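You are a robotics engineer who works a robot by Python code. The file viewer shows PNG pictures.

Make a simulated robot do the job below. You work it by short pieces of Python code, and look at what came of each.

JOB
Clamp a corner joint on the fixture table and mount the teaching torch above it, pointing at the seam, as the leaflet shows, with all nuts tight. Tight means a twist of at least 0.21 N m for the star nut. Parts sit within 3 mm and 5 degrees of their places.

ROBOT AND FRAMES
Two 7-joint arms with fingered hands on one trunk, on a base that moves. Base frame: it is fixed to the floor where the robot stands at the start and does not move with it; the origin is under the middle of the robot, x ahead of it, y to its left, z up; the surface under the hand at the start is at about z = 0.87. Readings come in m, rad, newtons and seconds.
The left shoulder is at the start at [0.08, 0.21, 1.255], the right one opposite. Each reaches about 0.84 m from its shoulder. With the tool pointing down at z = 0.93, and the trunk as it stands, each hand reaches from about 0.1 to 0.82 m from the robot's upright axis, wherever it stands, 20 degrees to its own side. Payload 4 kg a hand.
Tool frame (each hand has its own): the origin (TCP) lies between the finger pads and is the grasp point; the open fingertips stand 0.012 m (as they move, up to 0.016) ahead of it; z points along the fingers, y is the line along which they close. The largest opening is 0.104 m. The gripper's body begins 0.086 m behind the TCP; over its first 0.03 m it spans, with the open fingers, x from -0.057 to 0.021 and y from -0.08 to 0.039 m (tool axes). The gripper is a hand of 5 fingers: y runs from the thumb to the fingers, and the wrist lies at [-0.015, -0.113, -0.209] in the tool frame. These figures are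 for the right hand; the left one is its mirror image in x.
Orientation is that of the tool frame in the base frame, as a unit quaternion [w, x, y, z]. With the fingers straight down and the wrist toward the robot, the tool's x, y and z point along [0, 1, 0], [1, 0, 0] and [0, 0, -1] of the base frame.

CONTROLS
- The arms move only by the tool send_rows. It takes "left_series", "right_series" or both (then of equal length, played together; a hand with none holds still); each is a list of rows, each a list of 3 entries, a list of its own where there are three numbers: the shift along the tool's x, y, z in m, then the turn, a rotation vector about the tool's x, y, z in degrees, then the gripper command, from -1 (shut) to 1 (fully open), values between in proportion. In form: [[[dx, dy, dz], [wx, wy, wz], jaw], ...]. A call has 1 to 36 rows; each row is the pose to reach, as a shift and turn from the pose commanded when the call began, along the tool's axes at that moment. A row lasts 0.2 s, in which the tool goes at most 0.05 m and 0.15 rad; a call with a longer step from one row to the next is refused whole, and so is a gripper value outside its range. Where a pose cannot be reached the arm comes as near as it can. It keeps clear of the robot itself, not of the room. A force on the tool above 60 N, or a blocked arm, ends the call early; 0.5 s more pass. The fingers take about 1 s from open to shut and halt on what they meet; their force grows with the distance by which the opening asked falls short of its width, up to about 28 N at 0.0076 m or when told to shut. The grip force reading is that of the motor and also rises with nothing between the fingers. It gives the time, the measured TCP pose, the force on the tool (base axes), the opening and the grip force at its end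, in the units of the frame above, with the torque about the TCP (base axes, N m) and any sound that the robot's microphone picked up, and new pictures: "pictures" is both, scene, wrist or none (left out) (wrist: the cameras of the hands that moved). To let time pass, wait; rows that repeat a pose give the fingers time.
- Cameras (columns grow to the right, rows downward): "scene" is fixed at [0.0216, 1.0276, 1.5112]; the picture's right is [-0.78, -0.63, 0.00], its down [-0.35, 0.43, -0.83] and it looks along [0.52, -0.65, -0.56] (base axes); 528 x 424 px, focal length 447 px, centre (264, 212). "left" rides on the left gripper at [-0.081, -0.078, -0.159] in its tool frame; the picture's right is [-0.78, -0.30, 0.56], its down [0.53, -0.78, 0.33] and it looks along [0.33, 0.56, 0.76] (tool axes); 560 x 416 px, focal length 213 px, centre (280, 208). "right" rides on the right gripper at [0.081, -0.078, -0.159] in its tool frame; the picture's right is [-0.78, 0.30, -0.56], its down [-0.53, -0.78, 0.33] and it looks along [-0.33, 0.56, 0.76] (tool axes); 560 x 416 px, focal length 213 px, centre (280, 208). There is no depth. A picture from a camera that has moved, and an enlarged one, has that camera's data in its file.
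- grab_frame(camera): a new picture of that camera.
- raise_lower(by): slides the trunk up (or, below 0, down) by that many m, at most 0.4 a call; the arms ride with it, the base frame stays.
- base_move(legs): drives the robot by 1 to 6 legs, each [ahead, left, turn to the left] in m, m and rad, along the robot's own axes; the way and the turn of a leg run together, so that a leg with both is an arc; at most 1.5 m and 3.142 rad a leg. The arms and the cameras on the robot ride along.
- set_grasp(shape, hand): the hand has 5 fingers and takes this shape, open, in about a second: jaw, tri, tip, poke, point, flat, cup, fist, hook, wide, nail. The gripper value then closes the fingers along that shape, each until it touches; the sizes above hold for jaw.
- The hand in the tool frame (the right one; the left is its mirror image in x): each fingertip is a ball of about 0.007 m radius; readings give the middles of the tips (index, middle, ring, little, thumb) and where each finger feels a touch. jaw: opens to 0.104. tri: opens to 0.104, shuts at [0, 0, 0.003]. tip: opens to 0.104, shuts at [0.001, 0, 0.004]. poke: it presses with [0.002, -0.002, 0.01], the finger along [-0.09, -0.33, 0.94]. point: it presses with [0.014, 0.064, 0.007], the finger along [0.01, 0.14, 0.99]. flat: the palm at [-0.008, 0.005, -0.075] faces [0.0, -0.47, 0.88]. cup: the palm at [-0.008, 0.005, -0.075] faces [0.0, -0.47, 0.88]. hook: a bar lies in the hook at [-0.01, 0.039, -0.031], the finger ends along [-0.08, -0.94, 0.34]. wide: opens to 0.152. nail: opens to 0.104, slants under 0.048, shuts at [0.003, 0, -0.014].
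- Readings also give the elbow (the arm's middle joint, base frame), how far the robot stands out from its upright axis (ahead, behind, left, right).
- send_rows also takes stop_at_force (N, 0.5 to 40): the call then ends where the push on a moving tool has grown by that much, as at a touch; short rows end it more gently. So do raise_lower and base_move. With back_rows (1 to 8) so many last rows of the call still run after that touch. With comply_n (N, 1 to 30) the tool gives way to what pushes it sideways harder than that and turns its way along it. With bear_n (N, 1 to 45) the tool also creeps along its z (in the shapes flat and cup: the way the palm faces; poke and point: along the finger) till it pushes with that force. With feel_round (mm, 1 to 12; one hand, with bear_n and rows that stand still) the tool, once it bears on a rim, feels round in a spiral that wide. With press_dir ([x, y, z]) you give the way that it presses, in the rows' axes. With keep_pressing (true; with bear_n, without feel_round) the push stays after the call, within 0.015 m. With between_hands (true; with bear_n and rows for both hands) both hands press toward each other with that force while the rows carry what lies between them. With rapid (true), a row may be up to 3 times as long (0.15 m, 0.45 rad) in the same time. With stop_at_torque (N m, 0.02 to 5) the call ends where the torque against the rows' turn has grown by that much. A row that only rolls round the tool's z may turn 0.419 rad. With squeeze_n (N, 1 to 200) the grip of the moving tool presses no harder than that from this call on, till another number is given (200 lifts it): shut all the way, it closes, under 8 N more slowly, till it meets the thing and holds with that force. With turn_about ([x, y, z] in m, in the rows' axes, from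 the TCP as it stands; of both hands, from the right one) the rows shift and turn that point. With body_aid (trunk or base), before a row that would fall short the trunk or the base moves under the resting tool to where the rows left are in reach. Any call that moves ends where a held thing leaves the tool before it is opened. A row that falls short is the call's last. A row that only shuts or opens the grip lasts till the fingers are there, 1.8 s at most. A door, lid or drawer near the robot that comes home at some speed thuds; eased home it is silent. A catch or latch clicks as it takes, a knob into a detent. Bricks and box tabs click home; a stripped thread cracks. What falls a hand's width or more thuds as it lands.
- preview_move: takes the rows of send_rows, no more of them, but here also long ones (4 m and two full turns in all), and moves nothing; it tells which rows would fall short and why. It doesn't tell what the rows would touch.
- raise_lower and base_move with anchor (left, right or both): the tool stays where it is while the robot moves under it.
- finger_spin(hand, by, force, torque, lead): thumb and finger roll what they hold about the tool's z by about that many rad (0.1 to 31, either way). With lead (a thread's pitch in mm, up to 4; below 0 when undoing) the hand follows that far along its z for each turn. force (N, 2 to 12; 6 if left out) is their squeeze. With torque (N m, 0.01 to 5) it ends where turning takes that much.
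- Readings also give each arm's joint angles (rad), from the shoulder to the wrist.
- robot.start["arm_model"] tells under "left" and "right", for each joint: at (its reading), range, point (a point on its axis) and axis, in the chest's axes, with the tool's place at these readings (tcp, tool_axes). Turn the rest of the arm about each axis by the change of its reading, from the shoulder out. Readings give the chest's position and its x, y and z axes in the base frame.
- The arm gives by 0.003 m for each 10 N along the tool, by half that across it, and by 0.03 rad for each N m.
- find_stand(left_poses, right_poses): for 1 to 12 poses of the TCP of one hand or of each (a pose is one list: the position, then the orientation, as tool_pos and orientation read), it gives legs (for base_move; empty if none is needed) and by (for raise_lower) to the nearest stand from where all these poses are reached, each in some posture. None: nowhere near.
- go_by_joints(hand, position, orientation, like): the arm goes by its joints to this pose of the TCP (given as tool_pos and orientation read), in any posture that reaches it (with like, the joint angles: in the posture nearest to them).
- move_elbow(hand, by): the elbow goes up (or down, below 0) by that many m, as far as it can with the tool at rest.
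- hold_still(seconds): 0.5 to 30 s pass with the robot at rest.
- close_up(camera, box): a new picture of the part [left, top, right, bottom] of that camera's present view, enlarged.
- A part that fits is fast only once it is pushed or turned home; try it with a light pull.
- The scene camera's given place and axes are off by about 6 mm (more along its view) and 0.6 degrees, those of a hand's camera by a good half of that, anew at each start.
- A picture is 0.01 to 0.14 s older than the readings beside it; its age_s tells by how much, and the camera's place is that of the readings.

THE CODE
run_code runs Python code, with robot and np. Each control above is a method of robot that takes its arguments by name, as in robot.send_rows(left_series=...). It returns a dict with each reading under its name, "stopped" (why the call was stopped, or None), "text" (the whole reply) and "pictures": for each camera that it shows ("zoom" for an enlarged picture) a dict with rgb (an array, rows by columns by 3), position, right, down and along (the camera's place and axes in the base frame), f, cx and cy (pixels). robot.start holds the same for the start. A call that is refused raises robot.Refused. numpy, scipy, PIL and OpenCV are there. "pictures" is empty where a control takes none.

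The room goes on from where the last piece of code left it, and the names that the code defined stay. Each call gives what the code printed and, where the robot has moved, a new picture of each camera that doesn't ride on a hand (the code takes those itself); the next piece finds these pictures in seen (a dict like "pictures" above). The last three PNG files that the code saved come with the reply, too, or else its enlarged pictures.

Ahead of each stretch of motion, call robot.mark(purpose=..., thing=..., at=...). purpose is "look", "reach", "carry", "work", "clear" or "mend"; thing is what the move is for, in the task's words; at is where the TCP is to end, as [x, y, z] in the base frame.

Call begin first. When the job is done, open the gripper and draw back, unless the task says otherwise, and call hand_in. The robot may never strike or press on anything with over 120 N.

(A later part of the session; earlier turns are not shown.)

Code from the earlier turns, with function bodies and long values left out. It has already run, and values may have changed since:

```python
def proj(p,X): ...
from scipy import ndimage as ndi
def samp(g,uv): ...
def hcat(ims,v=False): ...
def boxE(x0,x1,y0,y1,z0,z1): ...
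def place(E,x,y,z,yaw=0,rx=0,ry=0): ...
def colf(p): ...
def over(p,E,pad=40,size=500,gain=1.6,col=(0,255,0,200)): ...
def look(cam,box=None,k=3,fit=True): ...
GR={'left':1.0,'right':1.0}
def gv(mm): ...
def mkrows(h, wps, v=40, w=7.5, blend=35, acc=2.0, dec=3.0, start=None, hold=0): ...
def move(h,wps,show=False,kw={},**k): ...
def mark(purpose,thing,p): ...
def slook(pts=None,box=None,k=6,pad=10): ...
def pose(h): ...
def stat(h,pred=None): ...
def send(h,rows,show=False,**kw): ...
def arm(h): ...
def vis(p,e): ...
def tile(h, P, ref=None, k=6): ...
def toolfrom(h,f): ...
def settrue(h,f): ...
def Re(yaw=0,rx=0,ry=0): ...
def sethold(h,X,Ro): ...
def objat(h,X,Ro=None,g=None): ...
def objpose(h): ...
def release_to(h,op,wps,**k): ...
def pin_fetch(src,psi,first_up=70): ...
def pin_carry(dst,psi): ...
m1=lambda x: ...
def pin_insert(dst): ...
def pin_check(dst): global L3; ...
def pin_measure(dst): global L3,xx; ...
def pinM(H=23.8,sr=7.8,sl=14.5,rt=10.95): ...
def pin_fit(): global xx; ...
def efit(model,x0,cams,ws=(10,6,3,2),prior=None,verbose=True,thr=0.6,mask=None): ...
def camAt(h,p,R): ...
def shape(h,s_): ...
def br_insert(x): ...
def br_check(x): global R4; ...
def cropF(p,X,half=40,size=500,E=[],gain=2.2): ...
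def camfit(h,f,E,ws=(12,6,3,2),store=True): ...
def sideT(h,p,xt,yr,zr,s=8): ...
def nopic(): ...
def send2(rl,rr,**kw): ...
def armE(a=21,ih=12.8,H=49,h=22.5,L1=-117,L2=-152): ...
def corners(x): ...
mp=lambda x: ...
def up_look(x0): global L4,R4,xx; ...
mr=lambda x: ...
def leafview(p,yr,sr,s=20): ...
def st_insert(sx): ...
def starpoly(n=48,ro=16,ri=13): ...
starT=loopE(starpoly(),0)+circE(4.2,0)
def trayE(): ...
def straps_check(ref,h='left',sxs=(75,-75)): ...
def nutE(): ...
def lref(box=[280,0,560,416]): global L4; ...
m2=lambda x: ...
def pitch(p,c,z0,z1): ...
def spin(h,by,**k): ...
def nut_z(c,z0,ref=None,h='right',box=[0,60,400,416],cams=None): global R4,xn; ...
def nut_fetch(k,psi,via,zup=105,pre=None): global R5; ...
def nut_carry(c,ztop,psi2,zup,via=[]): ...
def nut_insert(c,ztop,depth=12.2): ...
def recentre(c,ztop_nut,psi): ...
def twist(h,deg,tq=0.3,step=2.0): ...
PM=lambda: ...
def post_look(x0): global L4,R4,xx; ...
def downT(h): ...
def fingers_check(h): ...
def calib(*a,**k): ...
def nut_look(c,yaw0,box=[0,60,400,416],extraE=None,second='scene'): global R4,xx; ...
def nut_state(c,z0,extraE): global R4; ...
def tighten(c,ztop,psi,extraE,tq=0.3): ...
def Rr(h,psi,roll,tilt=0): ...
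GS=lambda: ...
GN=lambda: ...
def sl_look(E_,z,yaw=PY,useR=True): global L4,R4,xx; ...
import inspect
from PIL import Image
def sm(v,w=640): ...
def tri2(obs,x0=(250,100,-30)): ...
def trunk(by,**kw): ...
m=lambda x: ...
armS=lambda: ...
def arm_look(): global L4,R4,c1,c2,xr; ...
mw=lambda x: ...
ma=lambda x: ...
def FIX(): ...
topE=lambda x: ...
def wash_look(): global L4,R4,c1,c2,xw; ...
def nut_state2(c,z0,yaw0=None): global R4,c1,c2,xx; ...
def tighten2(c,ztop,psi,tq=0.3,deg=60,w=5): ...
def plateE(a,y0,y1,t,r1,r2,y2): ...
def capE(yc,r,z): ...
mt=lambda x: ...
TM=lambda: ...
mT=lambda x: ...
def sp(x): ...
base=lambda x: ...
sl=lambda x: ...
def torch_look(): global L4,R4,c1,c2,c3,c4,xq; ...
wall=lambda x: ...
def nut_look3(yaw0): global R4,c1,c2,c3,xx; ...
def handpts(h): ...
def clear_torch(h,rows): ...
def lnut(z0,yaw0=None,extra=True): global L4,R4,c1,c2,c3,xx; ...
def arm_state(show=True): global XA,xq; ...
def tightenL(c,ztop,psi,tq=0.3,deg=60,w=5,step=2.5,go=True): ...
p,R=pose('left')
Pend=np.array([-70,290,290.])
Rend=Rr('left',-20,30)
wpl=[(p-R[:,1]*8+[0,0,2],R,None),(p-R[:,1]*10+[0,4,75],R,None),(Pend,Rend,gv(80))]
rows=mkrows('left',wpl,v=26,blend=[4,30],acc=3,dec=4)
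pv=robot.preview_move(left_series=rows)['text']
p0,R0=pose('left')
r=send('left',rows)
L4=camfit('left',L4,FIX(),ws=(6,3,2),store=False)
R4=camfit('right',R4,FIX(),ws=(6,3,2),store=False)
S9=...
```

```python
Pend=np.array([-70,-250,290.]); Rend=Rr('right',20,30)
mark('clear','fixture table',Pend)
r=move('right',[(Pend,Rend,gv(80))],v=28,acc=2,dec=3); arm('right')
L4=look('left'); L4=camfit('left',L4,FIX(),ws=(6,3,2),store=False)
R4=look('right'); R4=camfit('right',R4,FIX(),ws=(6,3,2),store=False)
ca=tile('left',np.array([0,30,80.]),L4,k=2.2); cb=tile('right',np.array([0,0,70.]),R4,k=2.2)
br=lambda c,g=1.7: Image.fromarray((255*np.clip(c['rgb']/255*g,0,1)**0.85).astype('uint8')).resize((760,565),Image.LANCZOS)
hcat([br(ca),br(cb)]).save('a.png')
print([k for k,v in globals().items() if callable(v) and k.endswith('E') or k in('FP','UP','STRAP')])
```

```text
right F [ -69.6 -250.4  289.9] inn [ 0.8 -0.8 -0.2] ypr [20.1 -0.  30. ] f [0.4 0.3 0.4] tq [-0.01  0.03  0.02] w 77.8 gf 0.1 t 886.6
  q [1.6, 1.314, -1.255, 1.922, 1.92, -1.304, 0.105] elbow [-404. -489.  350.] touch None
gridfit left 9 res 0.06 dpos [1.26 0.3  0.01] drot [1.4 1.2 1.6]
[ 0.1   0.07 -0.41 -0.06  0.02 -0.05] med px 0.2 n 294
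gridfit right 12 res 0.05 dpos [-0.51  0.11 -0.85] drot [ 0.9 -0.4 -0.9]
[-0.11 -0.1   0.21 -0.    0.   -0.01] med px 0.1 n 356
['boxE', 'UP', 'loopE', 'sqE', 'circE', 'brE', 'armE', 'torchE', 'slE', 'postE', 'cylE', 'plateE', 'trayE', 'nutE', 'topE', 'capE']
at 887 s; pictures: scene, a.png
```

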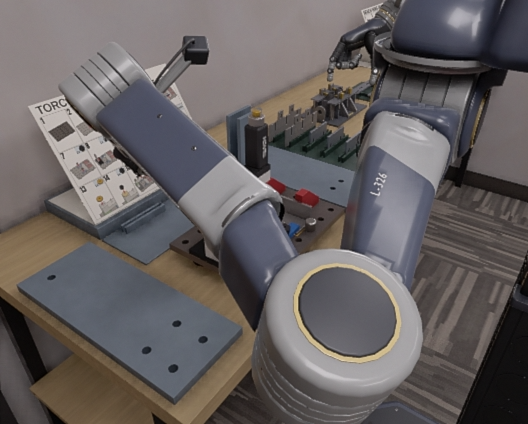

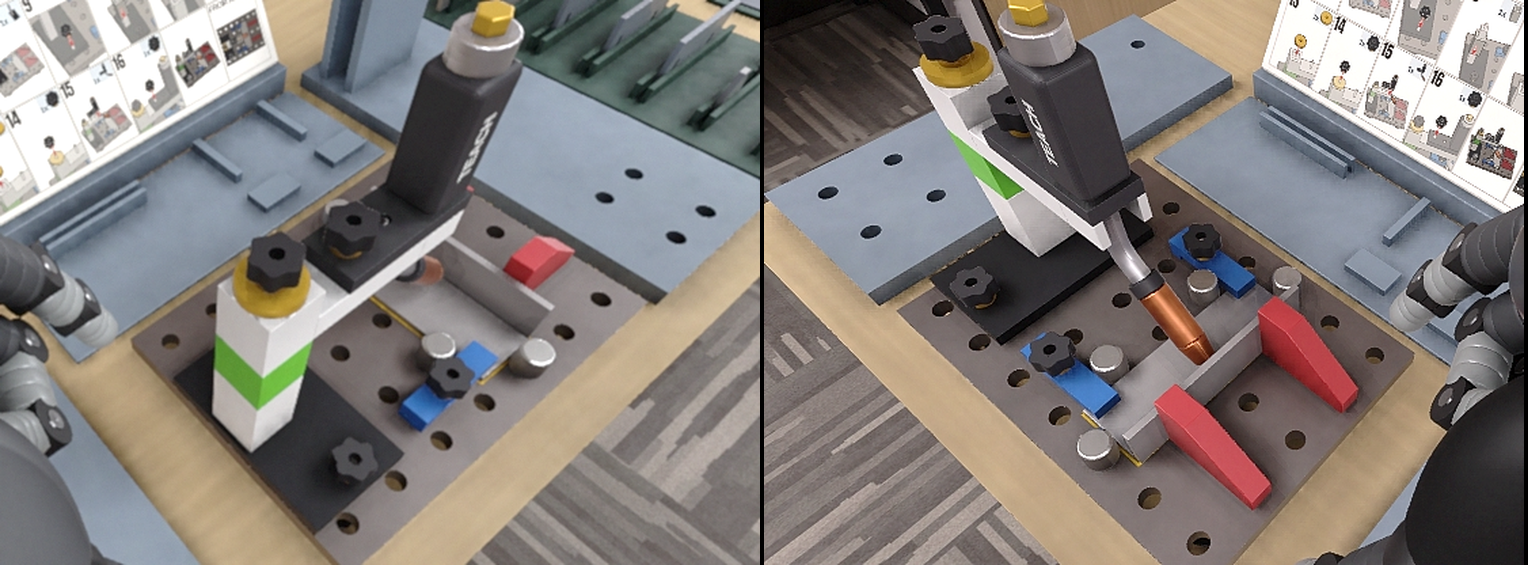

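```python
import re
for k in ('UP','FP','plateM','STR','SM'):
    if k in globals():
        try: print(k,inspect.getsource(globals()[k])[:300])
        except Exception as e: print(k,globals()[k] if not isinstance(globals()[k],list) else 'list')
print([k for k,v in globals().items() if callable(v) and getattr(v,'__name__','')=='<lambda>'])
c1=tile('left',np.array([-20,-40,20.]),L4,k=4.5); c2=tile('right',np.array([0,-30,20.]),R4,k=3.6)
up=lambda x: place(boxE(-x[3],x[3],-x[4],x[4],0,x[5]),x[0],x[1],0,x[2])
xu=efit(up,[0.7,-73.5,0,80,3,43],[c1,c2],ws=(8,5,3,2),prior=[2,2,2,6,1,2])
for nm,c,z,y0 in (('post nut',(0.4,149.4),206.5,6),('torch nut',(0.3,87),186.3,6.5),('near strap nut',(-75,25),40,None),('far strap nut',(75,25),40,None),('base nut',(-75,125),34,None)):
    cs=[tile('left',np.array([*c,z-8]),L4),tile('right',np.array([*c,z-8]),R4)]; best=None
    for yy in ([y0] if y0 is not None else np.arange(0,60,10)):
        x=efit(lambda x: place(starT,*x[:4]),[*c,z,yy],cs,ws=(8,5,3,2),prior=[1,1,1,10],thr=0.3,verbose=False); sc=0
        for cc in cs:
            G=np.sqrt(sum(ndi.gaussian_gradient_magnitude(k_,1.2)**2 for k_ in colf(cc))); sc+=np.log(0.2+samp(G,np.array([proj(cc,(e[0]+e[1])/2000) for e in place(starT,*x)]))).mean()
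        if best is None or sc>best[0]: best=(sc,x)
    print(nm,best[1].round(1))
hcat([over(c,up(xu),size=640,gain=1.7,pad=90) for c in (c1,c2)]).save('a.png')
```

```text
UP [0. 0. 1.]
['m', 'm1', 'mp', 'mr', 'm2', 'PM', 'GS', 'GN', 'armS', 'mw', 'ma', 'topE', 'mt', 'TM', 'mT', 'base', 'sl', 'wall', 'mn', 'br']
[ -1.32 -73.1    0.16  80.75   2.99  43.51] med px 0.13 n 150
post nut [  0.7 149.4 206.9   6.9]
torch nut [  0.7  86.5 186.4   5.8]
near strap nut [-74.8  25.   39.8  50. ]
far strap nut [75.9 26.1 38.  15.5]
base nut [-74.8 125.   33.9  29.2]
at 887 s; pictures: a.png
```

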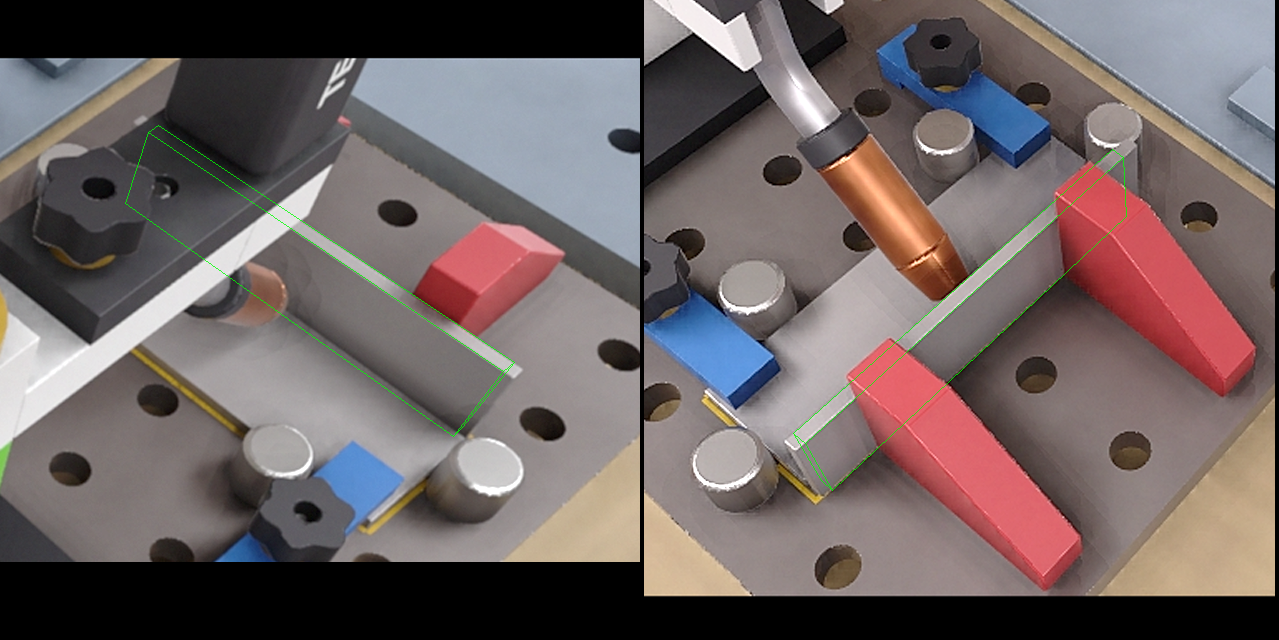

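```python
c2=tile('right',np.array([0,-55,20.]),R4,k=3.8)
xu=efit(up,[0.7,-73.3,0.1,85.5,3,43.4],[c1,c2],ws=(8,5,3,2),prior=[2,2,2,3,0.3,1])
fl=lambda x: place(boxE(-x[3],x[3],-x[4],x[4],0,x[5]),x[0],x[1],0,x[2])
xf=efit(fl,[0.2,-40.1,0,xu[3],30,6],[c1,c2],ws=(6,4,3,2),prior=[2,2,2,0.5,1,0.5])
cr=tile('right',np.array([75,25,32.]),R4)
xn=efit(lambda x: place(starT,*x[:4]),[75,25,40,15.5],[cr],ws=(8,5,3,2),prior=[0.3,0.3,2,10],thr=0.3)
hcat([over(c,up(xu)+fl(xf),size=560,gain=1.7,pad=60) for c in (c1,c2)]+[over(cr,place(starT,*xn),size=300,gain=2.5,pad=70)]).save('a.png')
```

```text
[  0.81 -73.13   0.13  86.71   3.    43.51] med px 0.13 n 166
[  0.28 -40.52  -0.02  86.93  28.1    5.27] med px 0.27 n 161
Traceback (most recent call last):
  File "code218", line 7, in <module>
    xn=efit(lambda x: place(starT,*x[:4]),[75,25,40,15.5],[cr],ws=(8,5,3,2),prior=[0.3,0.3,2,10],thr=0.3)
  File "code45", line 5, in efit
    E=model(x); data=[]
  File "code218", line 7, in <lambda>
    xn=efit(lambda x: place(starT,*x[:4]),[75,25,40,15.5],[cr],ws=(8,5,3,2),prior=[0.3,0.3,2,10],thr=0.3)
                      ~~~~~^^^^^^^^^^^^^^
  File "code11", line 21, in place
    def place(E,x,y,z,yaw=0,rx=0,ry=0): return xf(E,Rot.from_euler('xyz',[rx,ry,yaw],degrees=True).as_matrix(),np.array([x,y,z],float))
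                                               ~~^^^^^^^^^^^^^^^^^^^^^^^^^^^^^^^^^^^^^^^^^^^^^^^^^^^^^^^^^^^^^^^^^^^^^^^^^^^^^^^^^^^^^^
TypeError: 'numpy.ndarray' object is not callable
at 887 s; pictures: 3523_zoom.png, 3525_zoom.png
```

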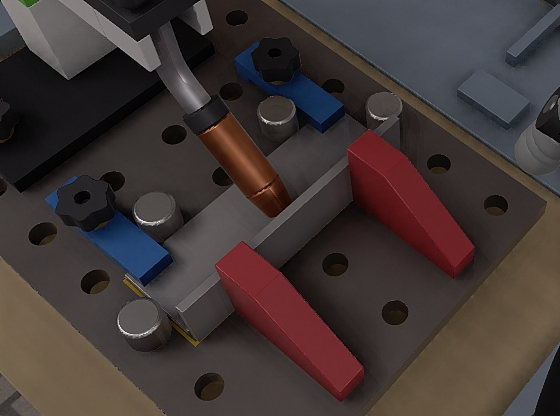

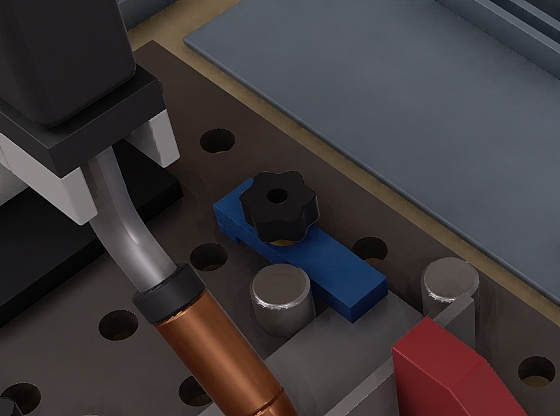

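```python
import linecache
xflat=xf
src=linecache.getlines('code11'); i=[k for k,l in enumerate(src) if l.startswith('def xf')][0]
j=i+1
while j<len(src) and src[j].startswith((' ','\t')): j+=1
exec(''.join(src[i:j]))
xn=efit(lambda x: place(starT,*x[:4]),[75,25,40,15.5],[cr],ws=(8,5,3,2),prior=[0.3,0.3,2,10],thr=0.3)
hcat([over(c,up(xu)+fl(xflat),size=560,gain=1.7,pad=60) for c in (c1,c2)]+[over(cr,place(starT,*xn),size=300,gain=2.5,pad=70)]).save('a.png')
stat('left'); stat('right'); arm('left'); arm('right')
```

```text
[75.03 24.96 39.64 15.62] med px 0.26 n 61
left F [-69.5 287.9 289. ]  ypr [-20.    0.2 -30.1] f [-0.  -0.7 -0.1] tq [-0.03  0.    0.  ] w 82.0 gf 0.0 t 886.6
right F [ -69.2 -250.8  289.8]  ypr [20.2 -0.1 30. ] f [0.4 0.3 0.4] tq [-0.01  0.03  0.02] w 77.8 gf 0.1 t 886.6
  q [1.66, 1.4, -1.323, 1.883, 2.019, -1.246, 0.012] elbow [-417.  511.  375.] touch None
  q [1.6, 1.314, -1.255, 1.922, 1.92, -1.304, 0.105] elbow [-404. -489.  350.] touch None
at 887 s; pictures: a.png
```

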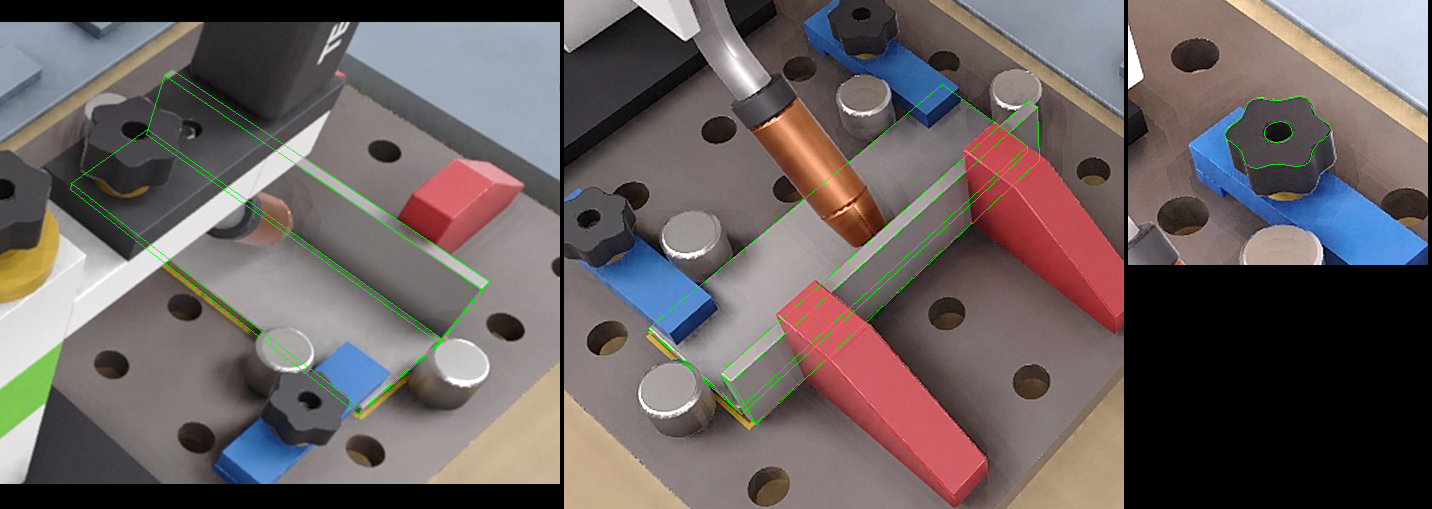

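Request:
hand_in()

```text
Handed in.
```

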